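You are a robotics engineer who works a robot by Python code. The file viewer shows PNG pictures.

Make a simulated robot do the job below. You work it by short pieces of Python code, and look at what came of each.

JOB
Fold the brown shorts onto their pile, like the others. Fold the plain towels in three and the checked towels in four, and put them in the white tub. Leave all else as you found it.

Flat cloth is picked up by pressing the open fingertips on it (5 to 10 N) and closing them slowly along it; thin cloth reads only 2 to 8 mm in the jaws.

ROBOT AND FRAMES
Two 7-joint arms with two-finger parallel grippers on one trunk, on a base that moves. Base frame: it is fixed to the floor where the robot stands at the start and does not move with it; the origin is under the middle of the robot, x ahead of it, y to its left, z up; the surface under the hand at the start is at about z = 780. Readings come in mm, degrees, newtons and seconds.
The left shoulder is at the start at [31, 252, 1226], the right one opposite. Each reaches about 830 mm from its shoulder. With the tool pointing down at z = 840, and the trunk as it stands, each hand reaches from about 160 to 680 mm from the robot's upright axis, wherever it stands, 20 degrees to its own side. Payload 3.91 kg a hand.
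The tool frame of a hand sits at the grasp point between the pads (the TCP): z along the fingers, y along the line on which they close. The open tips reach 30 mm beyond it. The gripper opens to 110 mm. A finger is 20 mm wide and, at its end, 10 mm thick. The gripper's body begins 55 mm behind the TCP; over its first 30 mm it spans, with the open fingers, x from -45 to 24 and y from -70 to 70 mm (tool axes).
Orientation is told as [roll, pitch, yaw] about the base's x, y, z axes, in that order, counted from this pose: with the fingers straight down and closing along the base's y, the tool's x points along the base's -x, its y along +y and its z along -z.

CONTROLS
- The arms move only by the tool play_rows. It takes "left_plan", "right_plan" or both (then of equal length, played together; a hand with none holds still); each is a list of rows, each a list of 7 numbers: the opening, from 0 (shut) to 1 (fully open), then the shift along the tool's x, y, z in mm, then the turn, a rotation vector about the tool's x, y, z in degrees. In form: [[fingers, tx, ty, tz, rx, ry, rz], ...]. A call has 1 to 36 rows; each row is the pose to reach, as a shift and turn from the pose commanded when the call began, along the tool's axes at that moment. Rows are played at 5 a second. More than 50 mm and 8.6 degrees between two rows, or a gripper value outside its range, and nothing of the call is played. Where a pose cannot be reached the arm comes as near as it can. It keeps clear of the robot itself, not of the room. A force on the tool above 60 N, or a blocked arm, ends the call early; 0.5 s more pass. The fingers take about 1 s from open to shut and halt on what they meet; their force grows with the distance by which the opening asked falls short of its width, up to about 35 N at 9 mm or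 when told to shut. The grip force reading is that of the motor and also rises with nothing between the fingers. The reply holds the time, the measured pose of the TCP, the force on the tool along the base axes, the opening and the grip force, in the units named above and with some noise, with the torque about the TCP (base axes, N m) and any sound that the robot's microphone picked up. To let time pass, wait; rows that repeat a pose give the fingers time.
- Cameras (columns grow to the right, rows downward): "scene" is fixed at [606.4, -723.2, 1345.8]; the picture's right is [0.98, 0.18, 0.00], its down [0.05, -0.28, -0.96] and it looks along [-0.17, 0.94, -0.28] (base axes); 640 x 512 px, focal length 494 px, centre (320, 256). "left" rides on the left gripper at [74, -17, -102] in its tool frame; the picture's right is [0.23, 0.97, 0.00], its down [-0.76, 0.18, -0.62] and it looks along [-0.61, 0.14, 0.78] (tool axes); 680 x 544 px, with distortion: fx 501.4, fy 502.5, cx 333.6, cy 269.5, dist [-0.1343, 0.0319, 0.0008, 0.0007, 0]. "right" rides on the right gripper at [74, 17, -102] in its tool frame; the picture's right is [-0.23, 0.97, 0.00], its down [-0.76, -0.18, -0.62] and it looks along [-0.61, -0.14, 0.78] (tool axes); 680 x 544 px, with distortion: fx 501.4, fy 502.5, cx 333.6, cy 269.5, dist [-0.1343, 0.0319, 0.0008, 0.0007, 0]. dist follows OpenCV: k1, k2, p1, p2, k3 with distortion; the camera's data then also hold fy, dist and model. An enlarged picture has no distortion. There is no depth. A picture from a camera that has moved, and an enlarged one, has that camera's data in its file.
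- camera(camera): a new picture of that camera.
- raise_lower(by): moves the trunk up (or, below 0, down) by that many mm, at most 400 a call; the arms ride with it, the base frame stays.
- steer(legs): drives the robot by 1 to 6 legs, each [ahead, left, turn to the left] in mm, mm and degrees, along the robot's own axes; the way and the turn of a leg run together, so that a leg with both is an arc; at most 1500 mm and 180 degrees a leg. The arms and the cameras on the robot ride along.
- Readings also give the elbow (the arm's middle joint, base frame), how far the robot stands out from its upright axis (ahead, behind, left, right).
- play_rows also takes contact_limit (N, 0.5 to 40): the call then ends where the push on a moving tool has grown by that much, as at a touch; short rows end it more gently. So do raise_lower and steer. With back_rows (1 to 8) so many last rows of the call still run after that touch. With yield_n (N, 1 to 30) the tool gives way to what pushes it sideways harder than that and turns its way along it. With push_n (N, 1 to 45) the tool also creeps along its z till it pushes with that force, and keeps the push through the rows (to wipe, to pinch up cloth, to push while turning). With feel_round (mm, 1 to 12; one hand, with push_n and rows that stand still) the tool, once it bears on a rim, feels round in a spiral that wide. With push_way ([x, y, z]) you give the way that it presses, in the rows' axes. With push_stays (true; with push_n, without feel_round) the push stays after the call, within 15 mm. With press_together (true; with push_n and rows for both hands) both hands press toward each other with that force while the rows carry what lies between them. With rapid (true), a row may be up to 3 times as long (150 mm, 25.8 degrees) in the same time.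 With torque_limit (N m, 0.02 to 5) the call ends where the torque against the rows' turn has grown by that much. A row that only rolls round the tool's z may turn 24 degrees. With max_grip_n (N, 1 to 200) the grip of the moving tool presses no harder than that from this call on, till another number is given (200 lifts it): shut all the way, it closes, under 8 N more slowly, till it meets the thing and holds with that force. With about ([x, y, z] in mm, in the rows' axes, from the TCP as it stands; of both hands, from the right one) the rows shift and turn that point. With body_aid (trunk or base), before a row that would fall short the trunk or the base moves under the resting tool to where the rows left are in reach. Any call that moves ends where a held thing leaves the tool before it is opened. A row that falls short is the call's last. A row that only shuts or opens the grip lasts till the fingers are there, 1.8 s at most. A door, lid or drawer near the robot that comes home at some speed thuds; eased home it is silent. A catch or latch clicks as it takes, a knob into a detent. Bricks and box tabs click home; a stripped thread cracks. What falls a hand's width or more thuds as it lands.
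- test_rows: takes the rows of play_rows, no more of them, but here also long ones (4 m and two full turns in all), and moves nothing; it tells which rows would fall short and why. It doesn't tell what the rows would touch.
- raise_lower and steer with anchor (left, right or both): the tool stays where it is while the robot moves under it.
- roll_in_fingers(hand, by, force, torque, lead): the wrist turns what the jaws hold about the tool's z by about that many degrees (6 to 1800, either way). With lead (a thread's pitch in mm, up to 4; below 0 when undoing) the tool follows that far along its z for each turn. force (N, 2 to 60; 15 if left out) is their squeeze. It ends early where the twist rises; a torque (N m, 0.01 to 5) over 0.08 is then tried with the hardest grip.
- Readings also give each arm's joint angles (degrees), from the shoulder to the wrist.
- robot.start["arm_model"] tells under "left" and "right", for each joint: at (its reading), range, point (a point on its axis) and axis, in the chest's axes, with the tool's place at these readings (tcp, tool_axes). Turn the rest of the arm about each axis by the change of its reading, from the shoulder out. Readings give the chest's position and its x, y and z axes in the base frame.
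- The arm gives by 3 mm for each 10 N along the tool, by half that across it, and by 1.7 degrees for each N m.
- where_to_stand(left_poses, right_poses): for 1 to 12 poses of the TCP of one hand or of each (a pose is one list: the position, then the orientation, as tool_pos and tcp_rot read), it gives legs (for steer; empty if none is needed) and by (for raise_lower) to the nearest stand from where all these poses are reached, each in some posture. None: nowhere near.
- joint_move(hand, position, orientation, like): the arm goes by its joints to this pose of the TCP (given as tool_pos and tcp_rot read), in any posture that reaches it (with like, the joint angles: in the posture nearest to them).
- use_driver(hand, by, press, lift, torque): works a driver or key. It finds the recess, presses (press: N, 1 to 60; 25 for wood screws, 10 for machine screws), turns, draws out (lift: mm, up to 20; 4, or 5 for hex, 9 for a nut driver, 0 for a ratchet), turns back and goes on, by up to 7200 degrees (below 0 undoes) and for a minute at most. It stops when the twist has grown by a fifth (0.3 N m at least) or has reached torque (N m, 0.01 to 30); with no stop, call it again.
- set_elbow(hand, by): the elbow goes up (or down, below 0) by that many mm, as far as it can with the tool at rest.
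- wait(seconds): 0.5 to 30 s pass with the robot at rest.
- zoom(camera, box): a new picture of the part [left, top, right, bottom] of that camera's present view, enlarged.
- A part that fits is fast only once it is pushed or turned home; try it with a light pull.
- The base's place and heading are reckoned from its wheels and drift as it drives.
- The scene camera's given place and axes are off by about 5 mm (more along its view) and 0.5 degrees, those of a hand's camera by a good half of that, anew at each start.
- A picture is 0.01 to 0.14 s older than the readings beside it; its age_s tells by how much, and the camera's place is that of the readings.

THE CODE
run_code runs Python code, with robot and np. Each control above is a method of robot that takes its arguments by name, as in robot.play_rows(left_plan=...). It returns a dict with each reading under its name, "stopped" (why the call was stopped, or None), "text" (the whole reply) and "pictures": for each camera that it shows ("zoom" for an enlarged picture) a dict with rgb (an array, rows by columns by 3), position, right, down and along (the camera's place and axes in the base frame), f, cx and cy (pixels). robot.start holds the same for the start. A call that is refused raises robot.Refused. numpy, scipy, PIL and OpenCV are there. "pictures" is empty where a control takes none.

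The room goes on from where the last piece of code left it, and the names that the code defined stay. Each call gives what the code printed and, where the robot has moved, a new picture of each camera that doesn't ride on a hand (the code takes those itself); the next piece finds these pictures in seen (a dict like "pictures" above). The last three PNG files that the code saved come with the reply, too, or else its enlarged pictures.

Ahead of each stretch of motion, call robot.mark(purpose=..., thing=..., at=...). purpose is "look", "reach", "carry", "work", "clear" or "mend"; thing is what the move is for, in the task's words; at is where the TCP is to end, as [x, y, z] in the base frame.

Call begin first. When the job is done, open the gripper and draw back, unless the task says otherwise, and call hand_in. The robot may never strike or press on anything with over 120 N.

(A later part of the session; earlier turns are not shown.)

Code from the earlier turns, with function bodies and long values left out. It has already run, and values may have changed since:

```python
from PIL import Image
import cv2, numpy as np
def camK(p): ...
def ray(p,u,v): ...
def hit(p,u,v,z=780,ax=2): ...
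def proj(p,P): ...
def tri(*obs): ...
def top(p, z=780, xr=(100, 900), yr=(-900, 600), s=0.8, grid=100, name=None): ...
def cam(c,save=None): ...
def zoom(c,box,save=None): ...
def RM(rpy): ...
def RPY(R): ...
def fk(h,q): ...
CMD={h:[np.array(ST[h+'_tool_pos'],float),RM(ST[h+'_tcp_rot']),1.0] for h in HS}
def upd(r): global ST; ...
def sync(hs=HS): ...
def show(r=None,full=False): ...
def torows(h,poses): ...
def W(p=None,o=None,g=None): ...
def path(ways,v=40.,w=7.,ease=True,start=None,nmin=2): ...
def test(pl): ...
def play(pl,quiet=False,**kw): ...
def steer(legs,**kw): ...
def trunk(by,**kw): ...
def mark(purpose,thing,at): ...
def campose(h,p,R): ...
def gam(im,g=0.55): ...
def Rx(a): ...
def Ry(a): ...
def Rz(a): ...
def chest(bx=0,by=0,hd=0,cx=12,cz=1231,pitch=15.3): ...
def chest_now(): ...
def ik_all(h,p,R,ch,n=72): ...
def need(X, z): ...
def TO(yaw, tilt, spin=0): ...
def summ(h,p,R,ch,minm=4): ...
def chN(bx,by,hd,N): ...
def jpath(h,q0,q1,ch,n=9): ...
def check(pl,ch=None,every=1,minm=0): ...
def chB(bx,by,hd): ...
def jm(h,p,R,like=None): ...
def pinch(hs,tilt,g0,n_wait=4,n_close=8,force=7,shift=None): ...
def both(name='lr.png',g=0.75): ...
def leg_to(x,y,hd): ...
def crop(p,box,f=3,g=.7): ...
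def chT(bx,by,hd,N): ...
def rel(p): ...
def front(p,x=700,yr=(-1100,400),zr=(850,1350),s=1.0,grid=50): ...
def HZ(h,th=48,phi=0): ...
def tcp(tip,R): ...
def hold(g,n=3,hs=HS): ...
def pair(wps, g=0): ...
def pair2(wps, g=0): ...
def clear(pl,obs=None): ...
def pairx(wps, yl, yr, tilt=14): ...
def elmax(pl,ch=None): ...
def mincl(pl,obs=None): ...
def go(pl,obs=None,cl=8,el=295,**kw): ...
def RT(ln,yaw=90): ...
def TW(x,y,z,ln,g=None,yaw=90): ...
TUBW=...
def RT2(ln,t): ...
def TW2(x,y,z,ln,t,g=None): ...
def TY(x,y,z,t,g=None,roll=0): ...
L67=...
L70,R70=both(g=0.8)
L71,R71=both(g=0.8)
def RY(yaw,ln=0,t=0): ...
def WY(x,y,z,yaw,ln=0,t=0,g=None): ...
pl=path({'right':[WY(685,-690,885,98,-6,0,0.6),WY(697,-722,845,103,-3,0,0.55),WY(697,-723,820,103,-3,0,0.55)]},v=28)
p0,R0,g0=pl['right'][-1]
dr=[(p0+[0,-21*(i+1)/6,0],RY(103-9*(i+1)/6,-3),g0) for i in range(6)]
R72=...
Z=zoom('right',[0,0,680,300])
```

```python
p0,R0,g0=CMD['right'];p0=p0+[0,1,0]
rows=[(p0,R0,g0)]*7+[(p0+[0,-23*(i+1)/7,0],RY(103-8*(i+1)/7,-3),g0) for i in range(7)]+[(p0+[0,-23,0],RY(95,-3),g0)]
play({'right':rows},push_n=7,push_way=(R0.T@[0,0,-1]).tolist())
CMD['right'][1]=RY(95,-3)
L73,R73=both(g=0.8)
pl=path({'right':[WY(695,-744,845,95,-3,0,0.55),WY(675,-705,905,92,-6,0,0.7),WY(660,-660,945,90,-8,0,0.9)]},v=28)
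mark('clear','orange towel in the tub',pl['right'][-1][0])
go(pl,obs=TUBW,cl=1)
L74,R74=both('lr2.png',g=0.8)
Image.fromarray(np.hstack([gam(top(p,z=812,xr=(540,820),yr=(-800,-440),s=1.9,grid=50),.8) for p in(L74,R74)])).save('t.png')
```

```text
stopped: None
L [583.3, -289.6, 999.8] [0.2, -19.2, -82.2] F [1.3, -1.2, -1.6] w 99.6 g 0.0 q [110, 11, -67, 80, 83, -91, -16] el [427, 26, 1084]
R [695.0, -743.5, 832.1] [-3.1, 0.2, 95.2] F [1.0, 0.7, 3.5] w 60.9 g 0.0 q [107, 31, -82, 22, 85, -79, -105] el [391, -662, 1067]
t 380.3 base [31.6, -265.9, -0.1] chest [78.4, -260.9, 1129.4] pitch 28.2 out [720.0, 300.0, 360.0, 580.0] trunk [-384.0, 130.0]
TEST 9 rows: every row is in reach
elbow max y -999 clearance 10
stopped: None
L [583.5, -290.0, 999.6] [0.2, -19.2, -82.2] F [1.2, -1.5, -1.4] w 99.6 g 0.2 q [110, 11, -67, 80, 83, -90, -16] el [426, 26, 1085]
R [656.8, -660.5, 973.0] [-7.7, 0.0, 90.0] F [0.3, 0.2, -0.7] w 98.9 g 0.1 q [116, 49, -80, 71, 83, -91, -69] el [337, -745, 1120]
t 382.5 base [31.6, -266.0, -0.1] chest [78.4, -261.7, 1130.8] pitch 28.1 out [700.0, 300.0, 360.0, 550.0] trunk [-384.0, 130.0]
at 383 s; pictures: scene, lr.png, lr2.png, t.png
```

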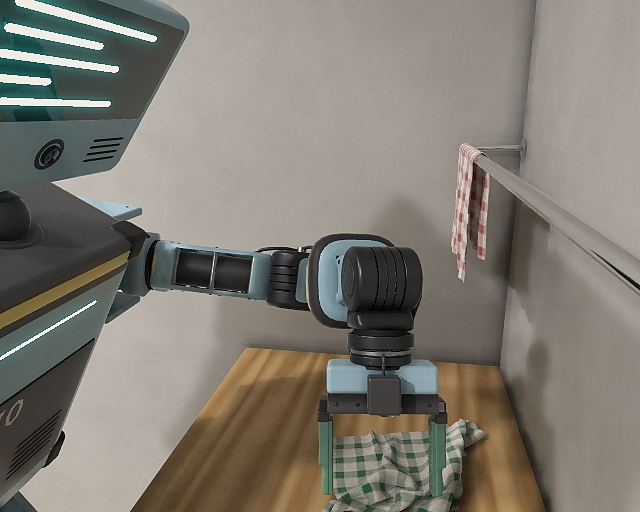

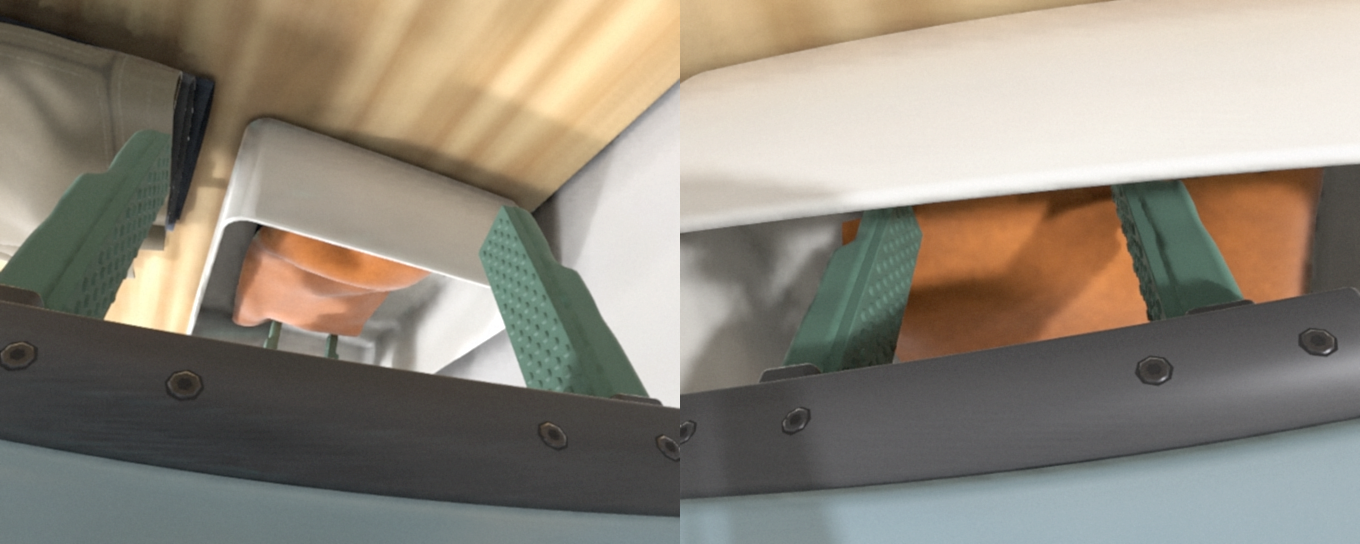

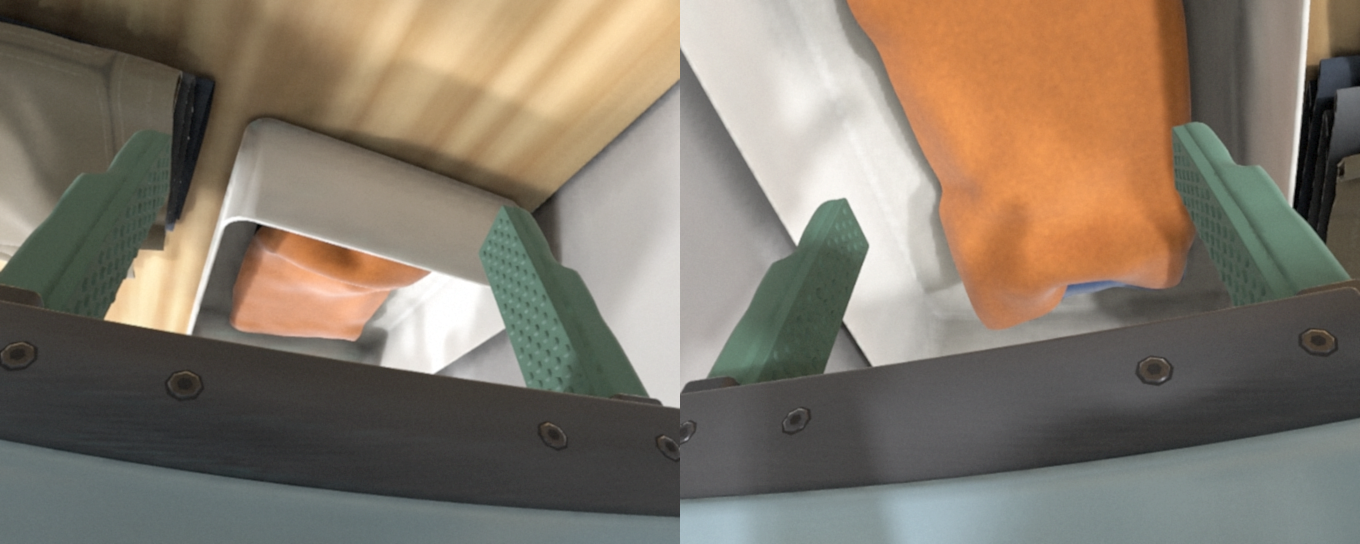

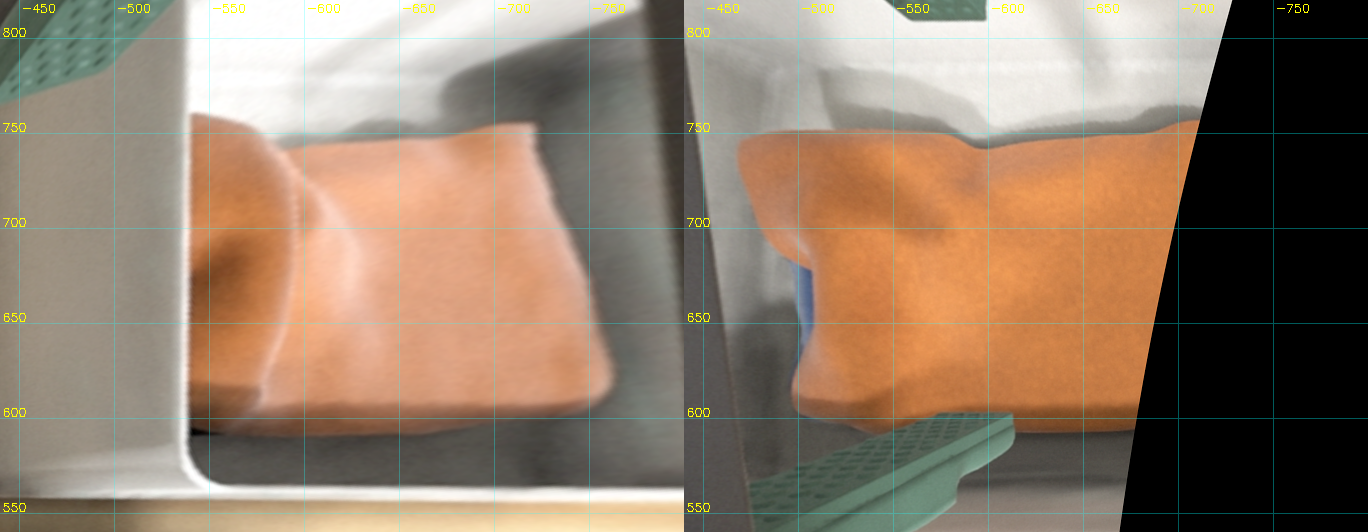

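```python
pl=path({'right':[WY(660,-605,945,90,-8,0,0.9)]},v=28)
go(pl,obs=TUBW,cl=1,quiet=True)
def avg(c,n=4):
    ps=[cam(c) for i in range(n)];q=dict(ps[0]);q['rgb']=np.mean([p['rgb'].astype(np.float32) for p in ps],0).astype(np.uint8);return q
R75=avg('right')
def sweep(ps,xr,yr,zs,s=1.5,win=21,sig=5):
    best=None;sc=[]
    for z in zs:
        ims=[]
        for p in ps:
            g=top(p,z=z,xr=xr,yr=yr,s=s,grid=0).astype(np.float32).mean(2);g=np.log(g+8)
            ims.append(cv2.GaussianBlur(g,(0,0),0.8)-cv2.GaussianBlur(g,(0,0),sig))
        B=lambda a:cv2.GaussianBlur(a,(0,0),win/3)
        c=0
        for i in range(len(ims)-1):
            a,b=ims[i],ims[i+1];c=c+B(a*b)/np.sqrt(B(a*a)*B(b*b)+1e-12)
        sc.append(c/(len(ims)-1))
    sc=np.array(sc);return np.array(zs)[sc.argmax(0)],sc.max(0)
xr=(590,760);yr=(-700,-470)
Zm,C=sweep([R74,R75],xr,yr,np.arange(790,865,1.0))
print('y:  ',*[f'{y:5d}' for y in range(-480,-690,-15)])
for x in range(745,595,-15):
    print(x,' ',*[f'{Zm[int((xr[1]-x)*1.5),int((yr[1]-y)*1.5)]:5.0f}' if C[int((xr[1]-x)*1.5),int((yr[1]-y)*1.5)]>0.35 else '    .' for y in range(-480,-690,-15)])
Image.fromarray(gam(R75['rgb'],.8)).save('r.png')
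```

```text
TEST 2 rows: every row is in reach
elbow max y -999 clearance 103
y:    -480  -495  -510  -525  -540  -555  -570  -585  -600  -615  -630  -645  -660  -675
745     805   818   831   843   825   835   830   811   791   799   805   855     .     .
730       .   838   839   842   861   835   858   856   820   814   823   864     .     .
715       .     .   846   844   864   842     .   828   827   819   823   830     .     .
700     835     .     .   821   847   848   831   830   828   821     .     .     .     .
685     805     .     .   838   842   844   830   829   828   826     .     .     .     .
670     801   813   834   839   844   842   827   829   828   825     .     .     .     .
655     801   806     .     .   842   842   829   826   827   826     .     .     .     .
640     799   806     .   825   838   837   829   824   824     .     .     .     .     .
625       .     .   829   830   839   825   829   821   821     .     .     .     .     .
610       .     .   829   834   846   792   822   790   817   850     .     .     .     .
at 383 s; pictures: scene, r.png
```

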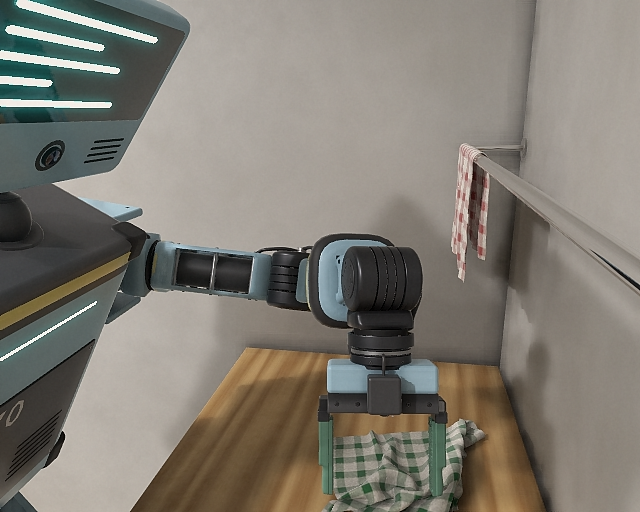

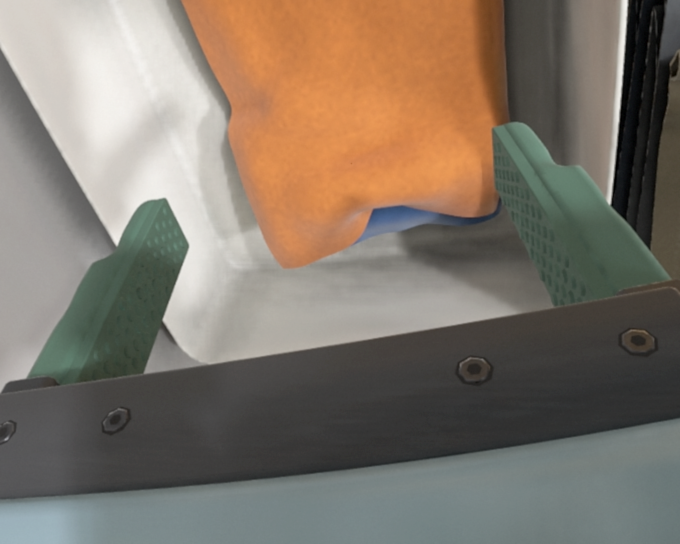

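```python
mark('mend','orange towel in the tub',[660,-505,840])
pl=path({'right':[WY(662,-545,895,90,-5,0,0.5),WY(662,-519,856,90,-3,0,0.34),WY(662,-524,836,90,-3,0,0.34),WY(662,-535,820,90,-3,0,0.34)]},v=18)
if go(pl,obs=TUBW):
    L76,R76=both(g=0.8)
```

```text
TEST 12 rows: every row is in reach
elbow max y -999 clearance 29
stopped: None
L [583.4, -289.9, 999.7] [0.2, -19.2, -82.2] F [1.4, -1.8, -1.2] w 99.6 g 0.1 q [110, 11, -67, 80, 83, -91, -16] el [426, 26, 1084]
R [660.6, -535.6, 848.7] [-2.8, -0.1, 90.1] F [1.0, 1.0, 1.1] w 37.1 g 0.3 q [107, 35, -85, 69, 80, -83, -56] el [381, -681, 1067]
t 386.1 base [31.6, -265.9, -0.1] chest [78.6, -261.4, 1129.7] pitch 28.2 out [690.0, 300.0, 360.0, 480.0] trunk [-384.0, 130.0]
at 386 s; pictures: scene, lr.png
```

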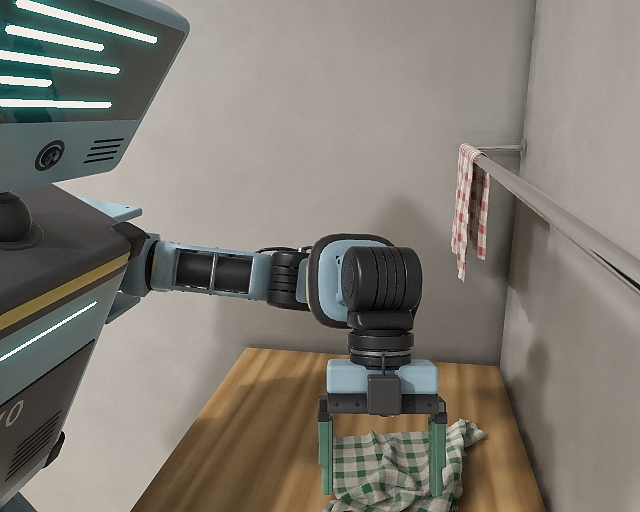

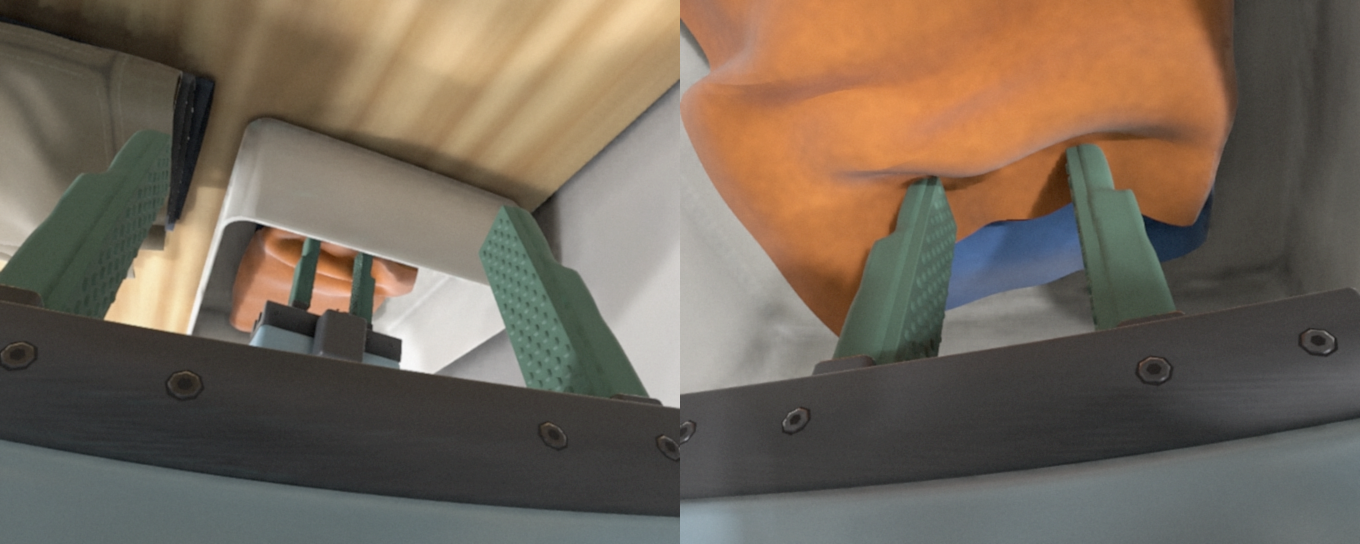

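```python
print(hit(R76,340,220,814))
p0,R0,g0=CMD['right']
rows=[(p0,R0,g0)]*6+[(p0+[0,31*(i+1)/8,0],R0,g0) for i in range(8)]+[(p0+[0,31,0],R0,g0)]
play({'right':rows},push_n=6,push_way=(R0.T@[0,0,-1]).tolist())
CMD['right'][1]=R0
L77,R77=both(g=0.8)
pl=path({'right':[WY(662,-504,845,90,-3,0,0.34),WY(661,-545,905,90,-6,0,0.6),WY(660,-600,945,90,-8,0,0.9)]},v=28)
mark('clear','orange towel in the tub',pl['right'][-1][0])
go(pl,obs=TUBW,cl=-5)
L78,R78=both('lr2.png',g=0.8)
Image.fromarray(np.hstack([gam(top(p,z=815,xr=(540,820),yr=(-800,-440),s=1.9,grid=50),.8) for p in(L78,R78)])).save('t.png')
```

```text
[ 664.7 -521.8  814. ]
stopped: None
L [582.9, -290.0, 999.9] [0.2, -19.2, -82.2] F [1.2, -1.5, -1.6] w 99.6 g 0.0 q [110, 11, -67, 80, 83, -91, -16] el [426, 26, 1084]
R [660.8, -505.9, 838.3] [-2.8, 0.3, 90.0] F [0.5, -1.9, 4.2] w 37.1 g 0.1 q [106, 32, -85, 68, 79, -83, -53] el [389, -663, 1060]
t 389.5 base [31.6, -266.0, -0.1] chest [78.4, -261.6, 1129.7] pitch 28.2 out [690.0, 300.0, 360.0, 470.0] trunk [-384.0, 130.0]
TEST 9 rows: every row is in reach
elbow max y -999 clearance 19
stopped: None
L [583.3, -290.0, 999.8] [0.2, -19.2, -82.2] F [1.4, -1.4, -1.5] w 99.6 g 0.1 q [110, 11, -67, 80, 83, -91, -16] el [427, 26, 1084]
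R [656.4, -599.1, 973.4] [-7.7, -0.2, 90.1] F [0.9, 0.3, -0.4] w 98.6 g 0.0 q [116, 45, -79, 76, 83, -92, -60] el [353, -727, 1117]
t 392.2 base [31.6, -265.9, -0.1] chest [78.8, -261.5, 1129.4] pitch 28.2 out [690.0, 300.0, 360.0, 530.0] trunk [-384.0, 130.0]
at 392 s; pictures: scene, lr.png, lr2.png, t.png
```

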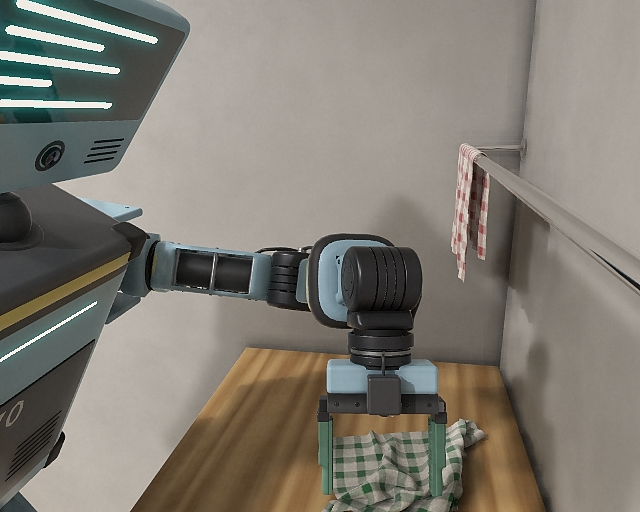

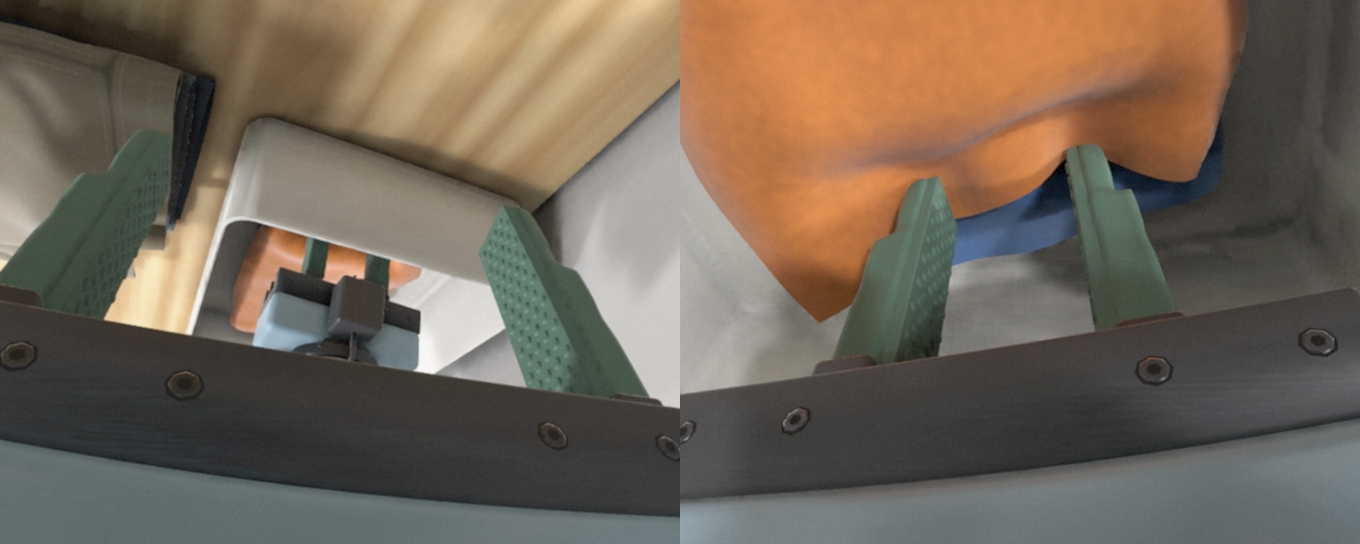

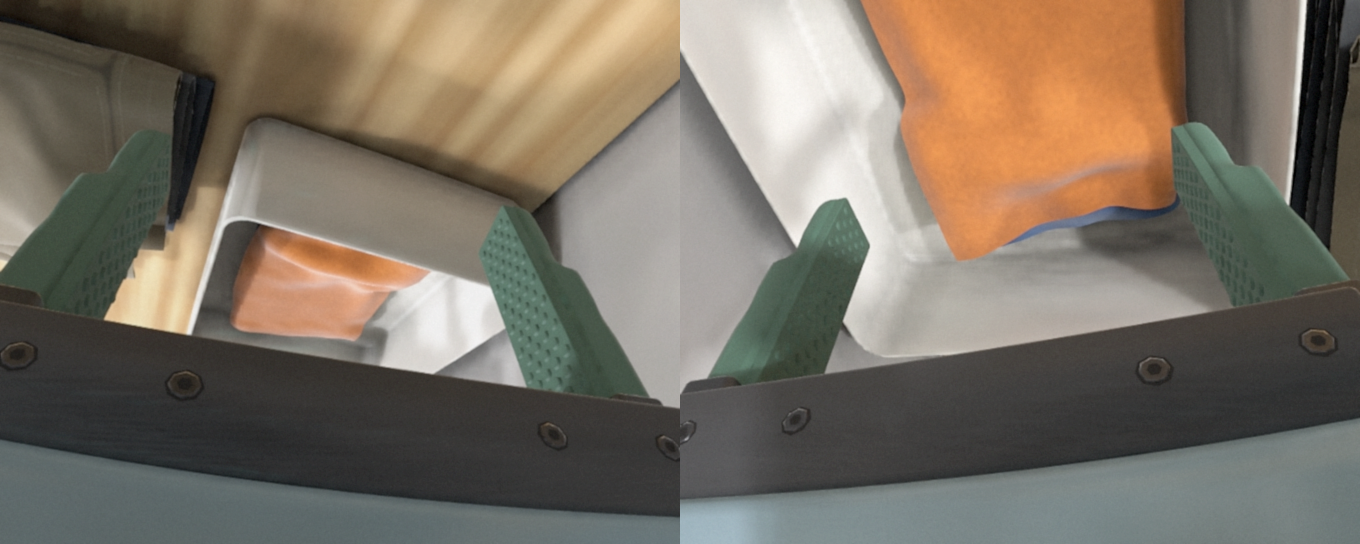

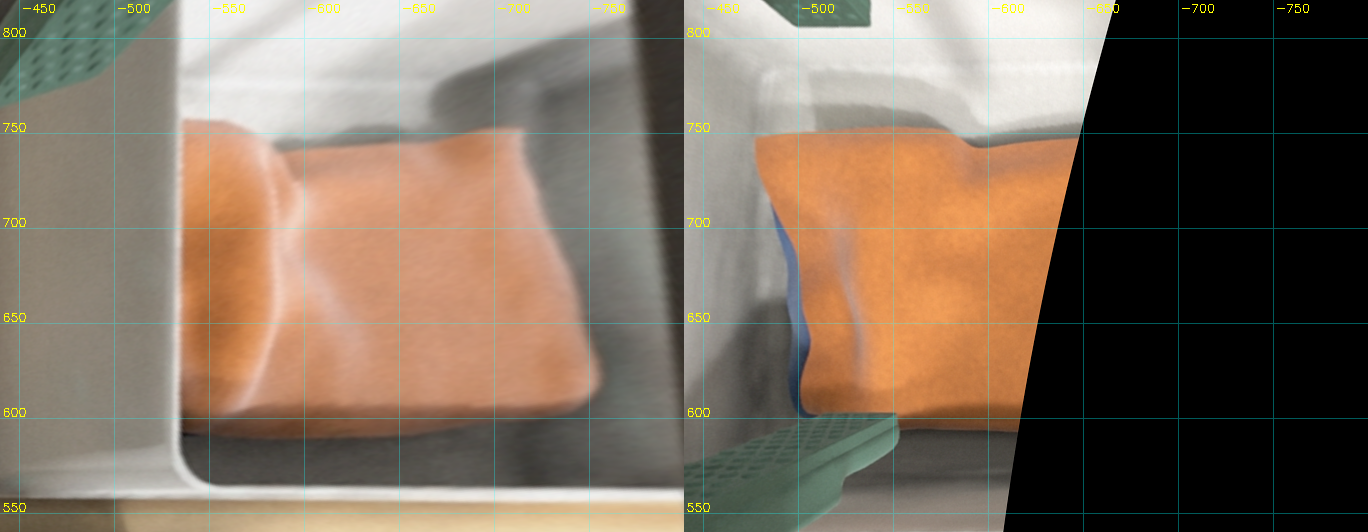

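```python
Sg=zoom('scene',[320,400,500,512])
Image.fromarray(np.hstack([gam(top(p,z=785,xr=(460,820),yr=(-190,150),s=2,grid=50),.8) for p in(L67,Sg)])).save('t.png')
```

```text
at 392 s; pictures: t.png
```

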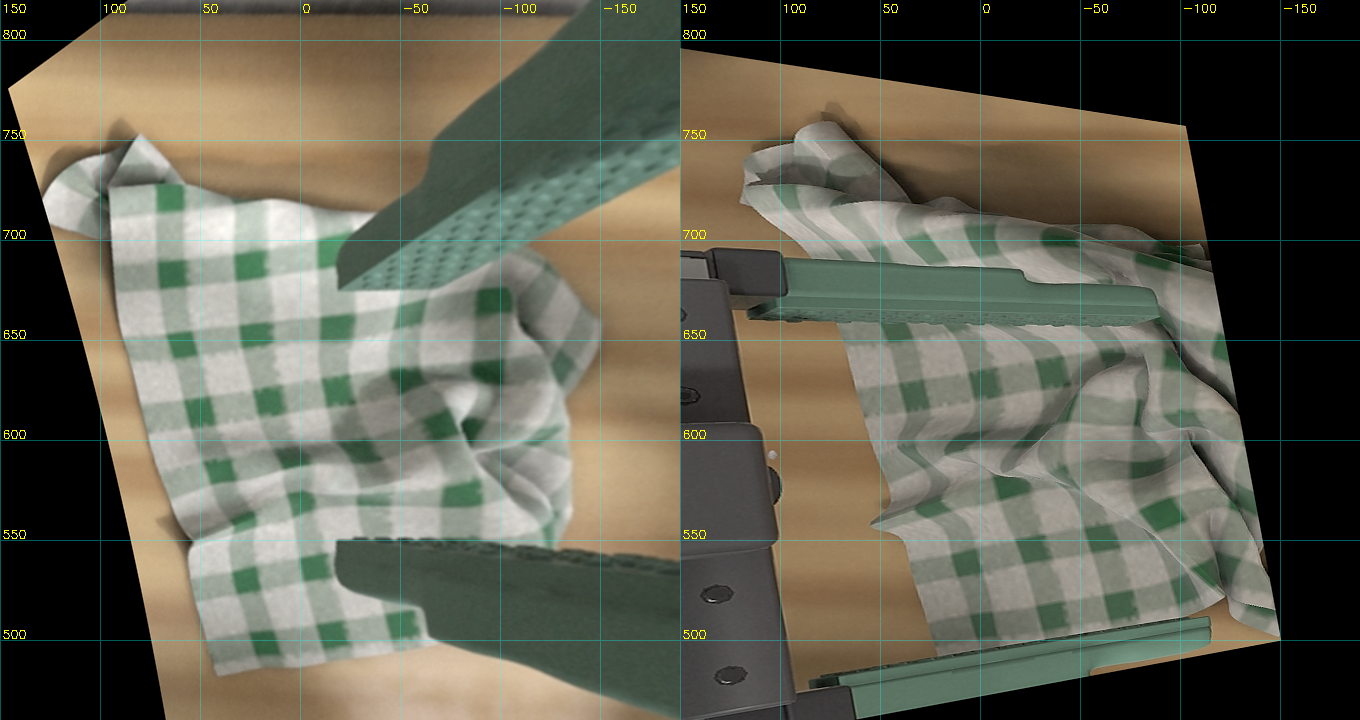

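```python
def ev(h,tip,R,ch,n=24):
    o,d=ik_all(h,tcp(tip,R),R,ch,n);o=[x for x in o if x[0][5]<=0 and x[2][2]>880]
    if not o or d>630 or d<275: return -99,999,d
    return max(x[1] for x in o),max(x[2][1] for x in o),d
A0=np.array([503,24,781.]);B1=np.array([625,55,781.]);A1=np.array([420,24,800.])
res=[]
for mode in('LN','RN'):
    near,far=('left','right') if mode=='LN' else ('right','left')
    for bx in(-40,10,60):
        for by in(-260,-220,-180,-140,-100):
            for hd in(-10,0,10,20,30):
                ch=chB(bx,by,hd);bn=None;bf=None
                for yaw in(13,35,58):
                    for t in(0,15,30):
                        e=[ev(near,P,TO(yaw,t),ch) for P in(A0,A1)]
                        m=min(x[0] for x in e);el=max(x[1] for x in e) if near=='left' else 0
                        if el<=292 and(bn is None or m>bn[0]): bn=(round(m),round(el),yaw,t)
                for yaw in(13,-10,-32):
                    for t in(0,15,30):
                        m,el,d=ev(far,B1,TO(yaw,t),ch);el=el if far=='left' else 0
                        if el<=292 and(bf is None or m>bf[0]): bf=(round(m),round(el),yaw,t,round(d))
                if bn and bf: res.append((min(bn[0],bf[0]),mode,bx,by,hd,bn,bf))
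res.sort(key=lambda r:-r[0])
for m in('LN','RN'):
    for r_ in [x for x in res if x[1]==m][:10]: print(r_)
```

```text
(32, 'LN', 60, -220, 30, (32, 262, 13, 0), (33, 0, 13, 30, 532))
(31, 'LN', -40, -140, 20, (33, 287, 13, 30), (31, 0, 13, 30, 577))
(31, 'LN', 10, -220, 30, (31, 257, 13, 15), (34, 0, 13, 30, 559))
(31, 'LN', 10, -140, 20, (31, 280, 35, 15), (33, 0, 13, 30, 543))
(30, 'LN', -40, -220, 30, (30, 248, 13, 30), (32, 0, 13, 30, 589))
(29, 'LN', 10, -180, 30, (29, 280, 13, 30), (40, 0, 13, 30, 528))
(28, 'LN', 60, -180, 30, (28, 273, 35, 15), (40, 0, 13, 30, 500))
(26, 'LN', 60, -260, 30, (35, 244, 58, 0), (26, 0, 13, 30, 565))
(26, 'LN', 60, -180, 20, (26, 269, 58, 15), (26, 0, 13, 30, 542))
(25, 'LN', -40, -180, 30, (25, 262, 13, 30), (40, 0, 13, 30, 560))
(37, 'RN', -40, -140, 10, (37, 0, 58, 30), (45, 269, -32, 30, 566))
(36, 'RN', 10, -100, 10, (36, 0, 58, 15), (39, 277, -32, 15, 560))
(35, 'RN', -40, -100, 10, (35, 0, 58, 15), (40, 286, -32, 30, 567))
(34, 'RN', 10, -220, 20, (34, 0, 58, 30), (43, 230, -32, 30, 566))
(34, 'RN', 10, -180, 20, (34, 0, 58, 15), (40, 253, -32, 30, 562))
(34, 'RN', 10, -140, 20, (34, 0, 58, 0), (36, 273, -32, 30, 561))
(34, 'RN', 60, -220, 30, (34, 0, 58, 15), (35, 228, -32, 30, 562))
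(33, 'RN', -40, -220, 20, (36, 0, 58, 30), (33, 178, -10, 30, 596))
(33, 'RN', 60, -260, 30, (33, 0, 58, 30), (38, 201, -10, 30, 548))
(32, 'RN', 10, -140, 10, (32, 0, 58, 30), (44, 264, 13, 30, 512))
at 392 s; pictures: none, as the robot has not moved
```

```python
def WT(x,y,z,yaw,t=0,g=None,ln=0):
    R=Ry(np.radians(ln))@TO(yaw,t);return W(tcp([x,y,z],R),R,g)
mark('mend','green checked towel',[495,22,812])
pl=path({'left':[WT(545,-265,925,-17,12,0.3)],'right':[WT(575,-480,945,135,-10,0.3)]},v=36)
check(pl,every=3)
if go(pl,obs=TUBW):
    lg=leg_to(20,-215,30);print(lg)
    steer([lg])
    L80,R80=both(g=0.85)
    Image.fromarray(np.hstack([gam(top(p,z=782,xr=(440,800),yr=(-190,150),s=2,grid=50),.8) for p in(L80,R80)])).save('t.png')
```

```text
left outermost elbow y / joint margin: 42/37 51/38 53/39 49/37 47/37
right outermost elbow y / joint margin: -730/33 -728/34 -722/30 -710/32 -704/31
TEST 12 rows: every row is in reach
elbow max y 53 clearance 59
stopped: None
L [539.6, -263.4, 954.0] [0.1, -12.1, -17.0] F [1.0, -0.7, -0.4] w 32.6 g 0.1 q [107, 13, -74, 96, 70, -99, 61] el [422, 37, 1066]
R [572.0, -474.7, 973.2] [-0.1, 10.1, 135.1] F [0.8, 0.2, -0.4] w 32.6 g 0.0 q [118, 40, -84, 100, 82, -99, -76] el [372, -703, 1125]
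t 395.1 base [31.6, -266.0, -0.1] chest [78.8, -261.5, 1129.9] pitch 28.2 out [600.0, 300.0, 360.0, 510.0] trunk [-384.0, 130.0]
[1.972020583044506, 52.872144870744684, 30.1]
stopped: None
L [462.3, 39.3, 954.1] [0.1, -12.1, 12.5] F [0.5, -0.3, -0.6] w 32.6 g 0.0 q [107, 13, -73, 96, 70, -99, 61] el [212, 243, 1066]
R [595.3, -129.3, 972.7] [-0.1, 10.0, 164.7] F [0.6, 0.7, -0.5] w 32.6 g 0.0 q [118, 40, -84, 100, 82, -99, -76] el [534, -425, 1125]
t 397.0 base [16.8, -214.9, 29.9] chest [60.9, -187.3, 1129.9] pitch 28.2 out [600.0, 300.0, 360.0, 510.0] trunk [-385.0, 130.0]
at 397 s; pictures: scene, lr.png, t.png
```

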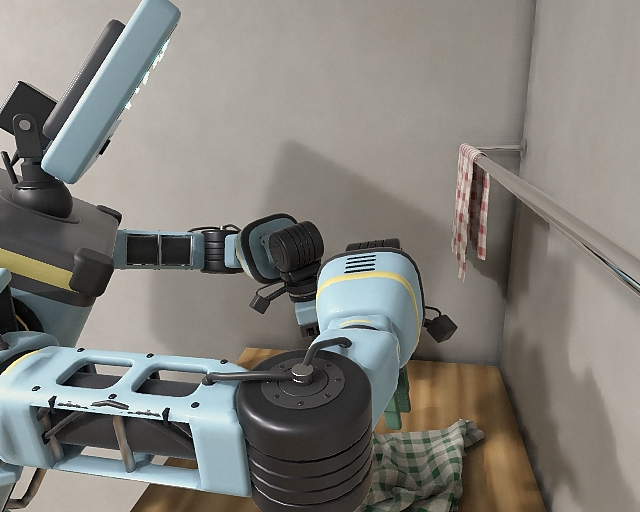

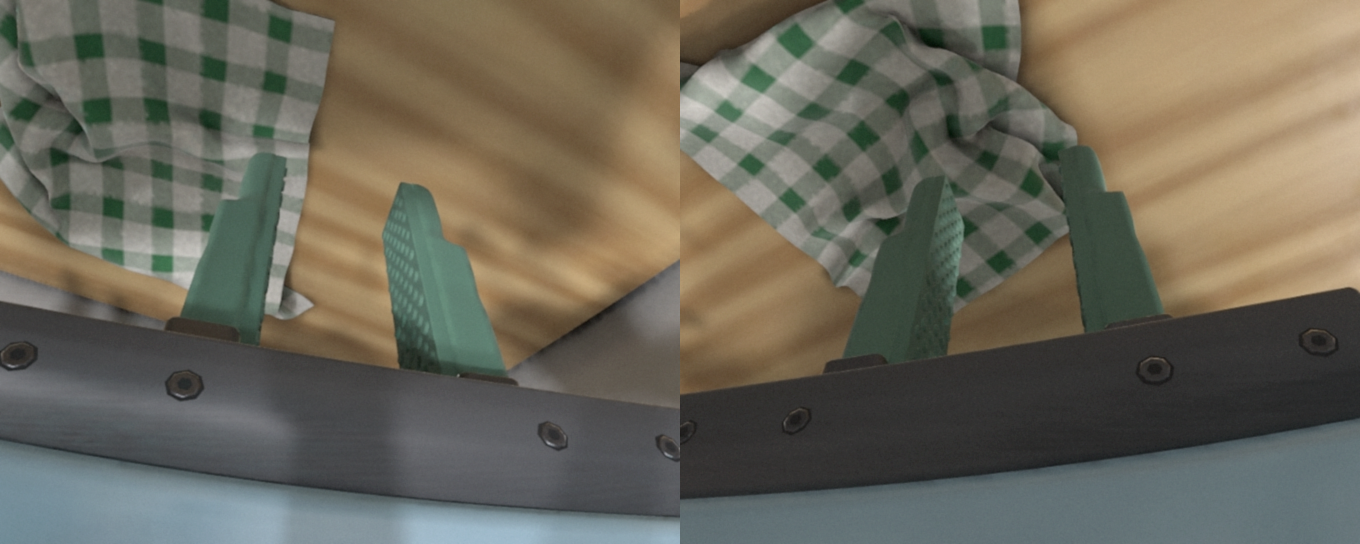

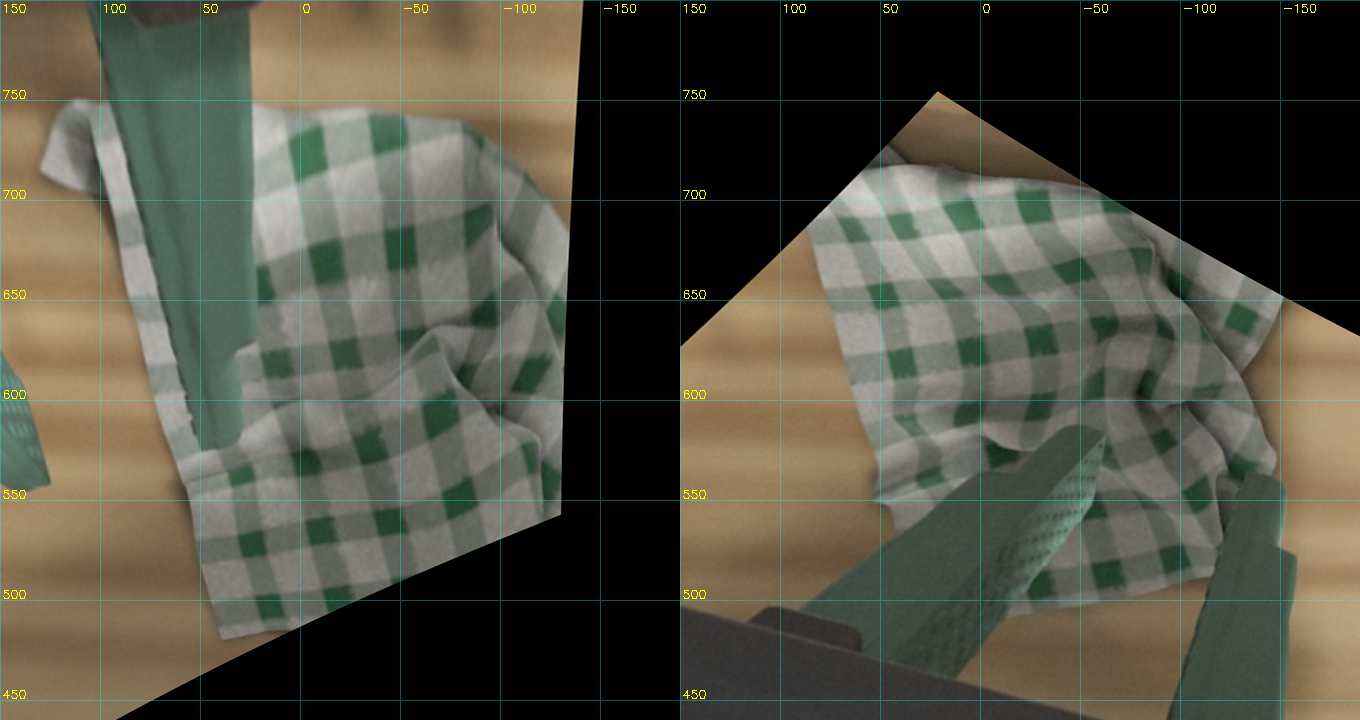

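```python
def pinch2(hs,g0,shift=None,n_wait=4,n_close=7,force=7,**kw):
    pl={};Rs={}
    for h in hs:
        p,R,_=CMD[h];Rs[h]=R;s=np.array(shift[h],float) if shift and h in shift else np.zeros(3)
        pl[h]=[(p,R,g0)]*n_wait+[(p+s*(i+1)/n_close,R,g0*(1-(i+1)/n_close)) for i in range(n_close)]+[(p+s,R,0)]*2
    r=play(pl,push_n=force,push_way=(Rs[hs[0]].T@np.array([0,0,-1.])).tolist(),**kw)
    for h in hs: CMD[h][1]=Rs[h]
    return r
def tip(h): return CMD[h][0]+30*CMD[h][1][:,2]
mark('reach','green checked towel',[501,19,810])
pl=path({'left':[WT(500,23,835,13,10,0.3),WT(506,20,789,13,10,0.3)]},v=30)
if go(pl,quiet=True):
    L81=cam('left')
    pinch2(['left'],0.3,shift={'left':[1,-5,0]})
    L82,R82=both(g=0.85);Image.fromarray(gam(L81['rgb'],.85)).save('l.png')
```

```text
TEST 7 rows: every row is in reach
elbow max y 248 clearance 87
stopped: None
L [502.4, 14.3, 809.5] [0.0, -9.9, 12.9] F [-0.4, 0.8, 7.4] w 2.4 g 34.8 q [96, 4, -82, 78, 59, -86, 55] el [224, 192, 1001]
R [594.4, -128.0, 973.0] [-0.1, 10.1, 164.8] F [0.5, 0.4, -0.6] w 32.6 g 0.0 q [118, 40, -84, 100, 82, -99, -76] el [534, -425, 1125]
t 408.4 base [16.7, -214.6, 29.9] chest [59.9, -186.4, 1129.9] pitch 28.1 out [590.0, 300.0, 320.0, 510.0] trunk [-385.0, 130.0]
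at 408 s; pictures: scene, lr.png, l.png
```

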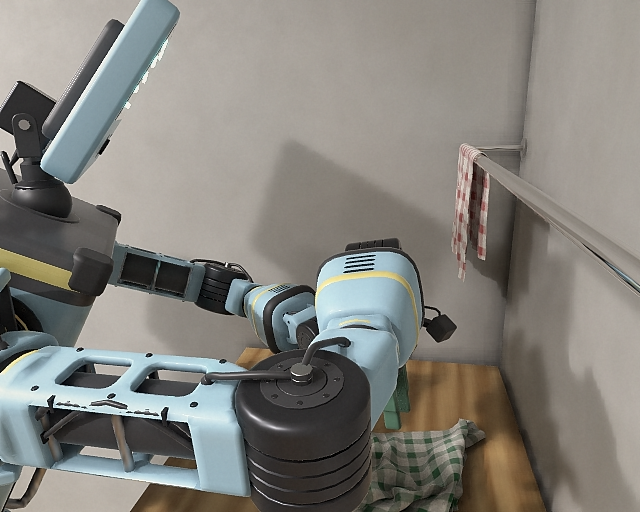

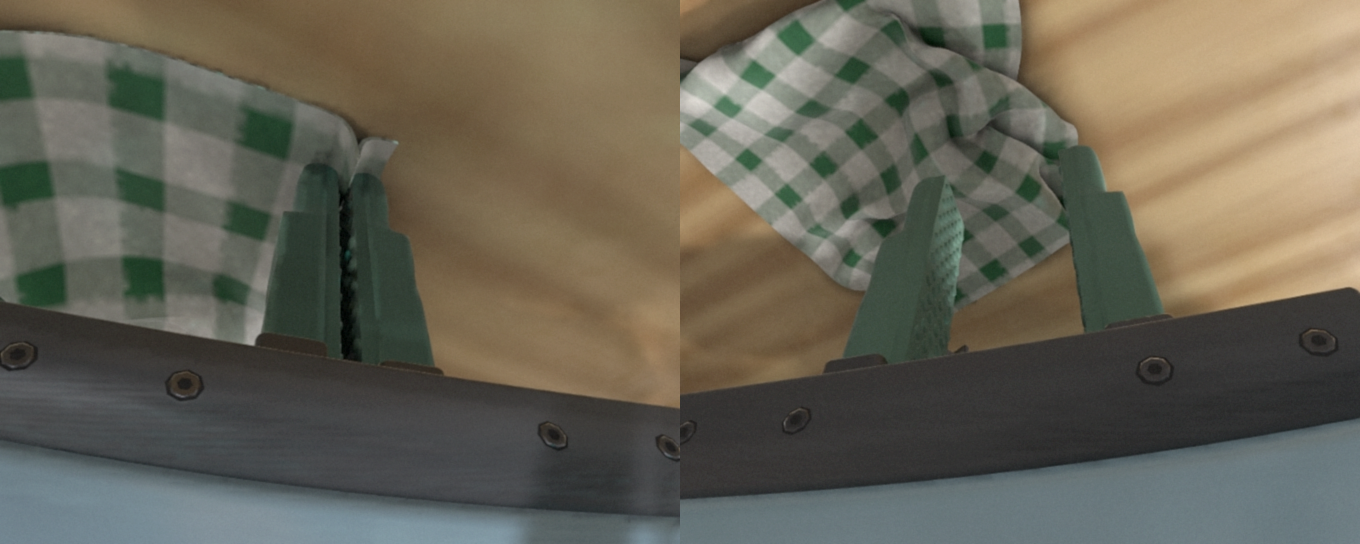

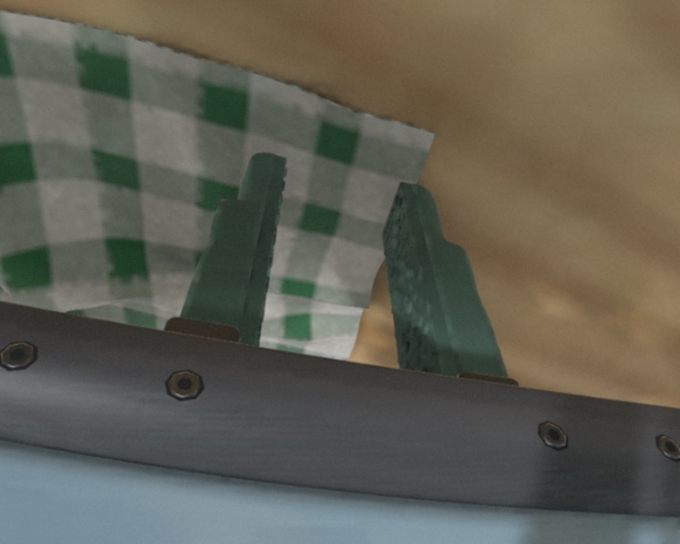

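```python
pl=path({'left':[WT(497,15,800,13,10,0),WT(440,15,815,13,8,0),WT(382,12,812,13,5,0)],
         'right':[WT(602,-122,940,167,-10,0.3),WT(620,-50,920,180,-14,0.3),WT(630,20,890,190,-18,0.3)]},v=20)
check(pl,every=3)
if go(pl):
    L83,R83=both(g=0.85)
    Image.fromarray(np.hstack([gam(top(p,z=781,xr=(360,780),yr=(-190,150),s=1.8,grid=50),.8) for p in(L83,R83)])).save('t.png')
```

```text
left outermost elbow y / joint margin: 204/28 226/32 247/37 261/37 263/36
right outermost elbow y / joint margin: -426/31 -393/31 -343/38 -303/39 -297/39
TEST 11 rows: every row is in reach
elbow max y 263 clearance 85
stopped: None
L [379.0, 10.7, 838.5] [0.0, -5.1, 12.9] F [1.0, -0.4, -0.5] w 2.4 g 35.4 q [94, 17, -81, 108, 64, -97, 70] el [177, 251, 992]
R [620.8, 19.2, 918.4] [0.3, 17.9, -169.7] F [0.6, 0.4, -0.2] w 32.6 g 0.2 q [115, 17, -88, 75, 69, -86, -102] el [519, -296, 1102]
t 411.1 base [16.7, -214.6, 29.9] chest [60.8, -186.2, 1129.4] pitch 28.2 out [690.0, 300.0, 380.0, 380.0] trunk [-385.0, 130.0]
at 411 s; pictures: scene, lr.png, t.png
```

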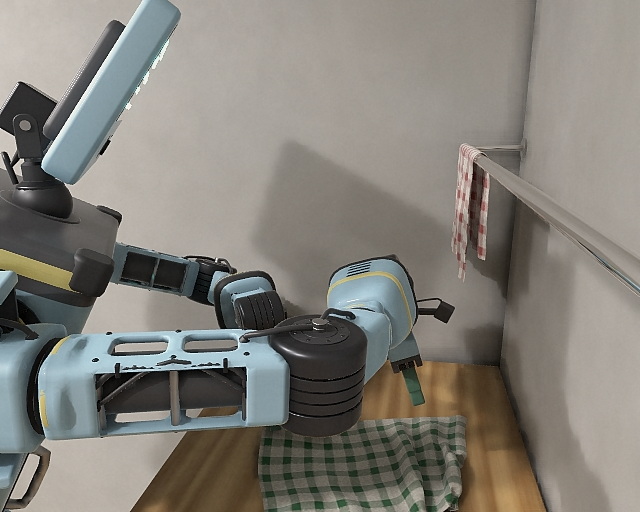

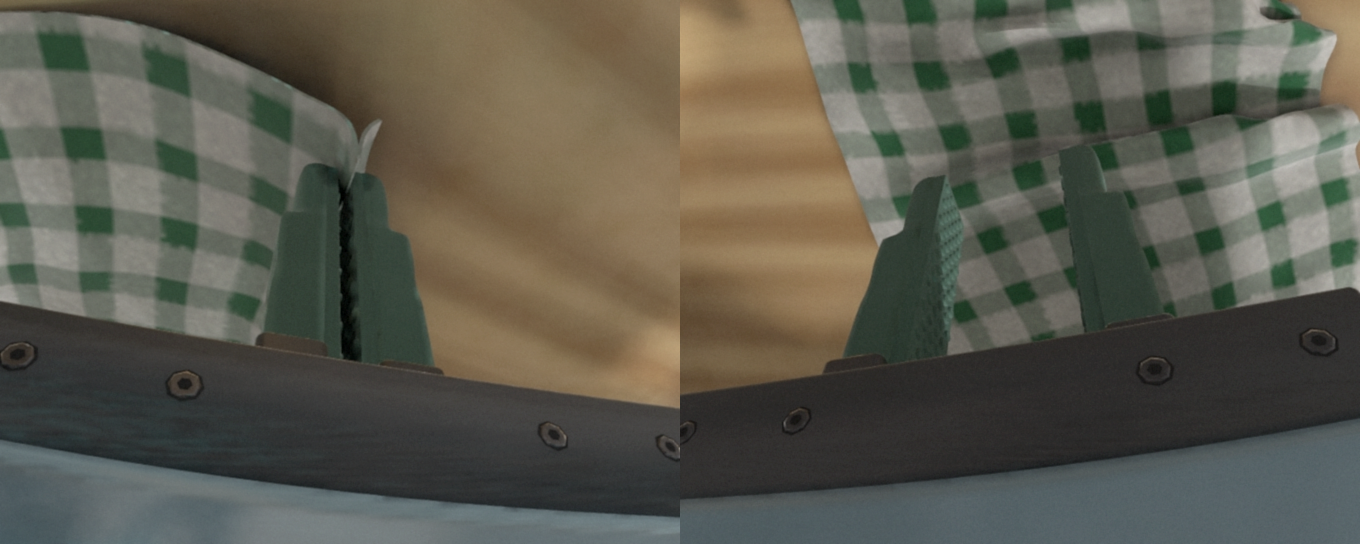

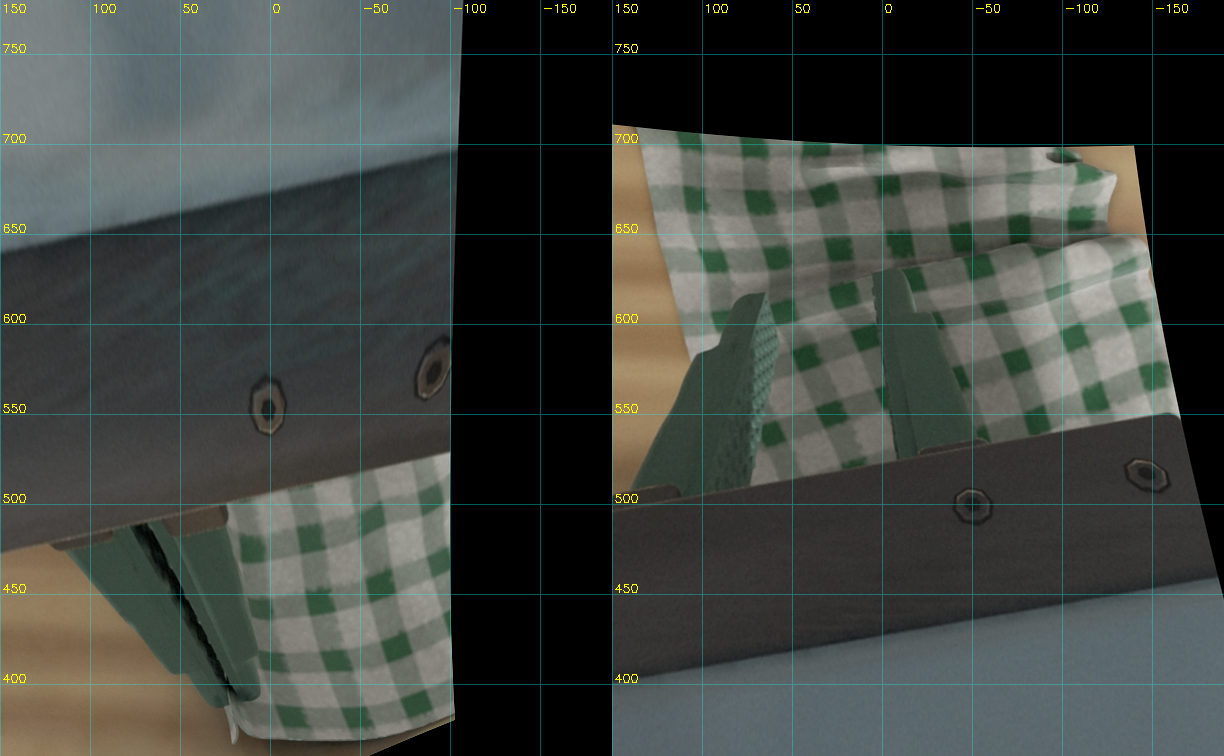

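```python
Sg=zoom('scene',[245,385,485,512]);Image.fromarray(gam(Sg['rgb'],.75)).resize((1280,1024),Image.LANCZOS).save('z1.png')
Z=zoom('right',[90,0,430,272]);Image.fromarray(gam(Z['rgb'],.7)).save('z2.png')
Image.fromarray(gam(top(Sg,z=782,xr=(340,780),yr=(-190,170),s=2,grid=50),.75)).save('t.png')
```

```text
at 411 s; pictures: z1.png, z2.png, t.png
```

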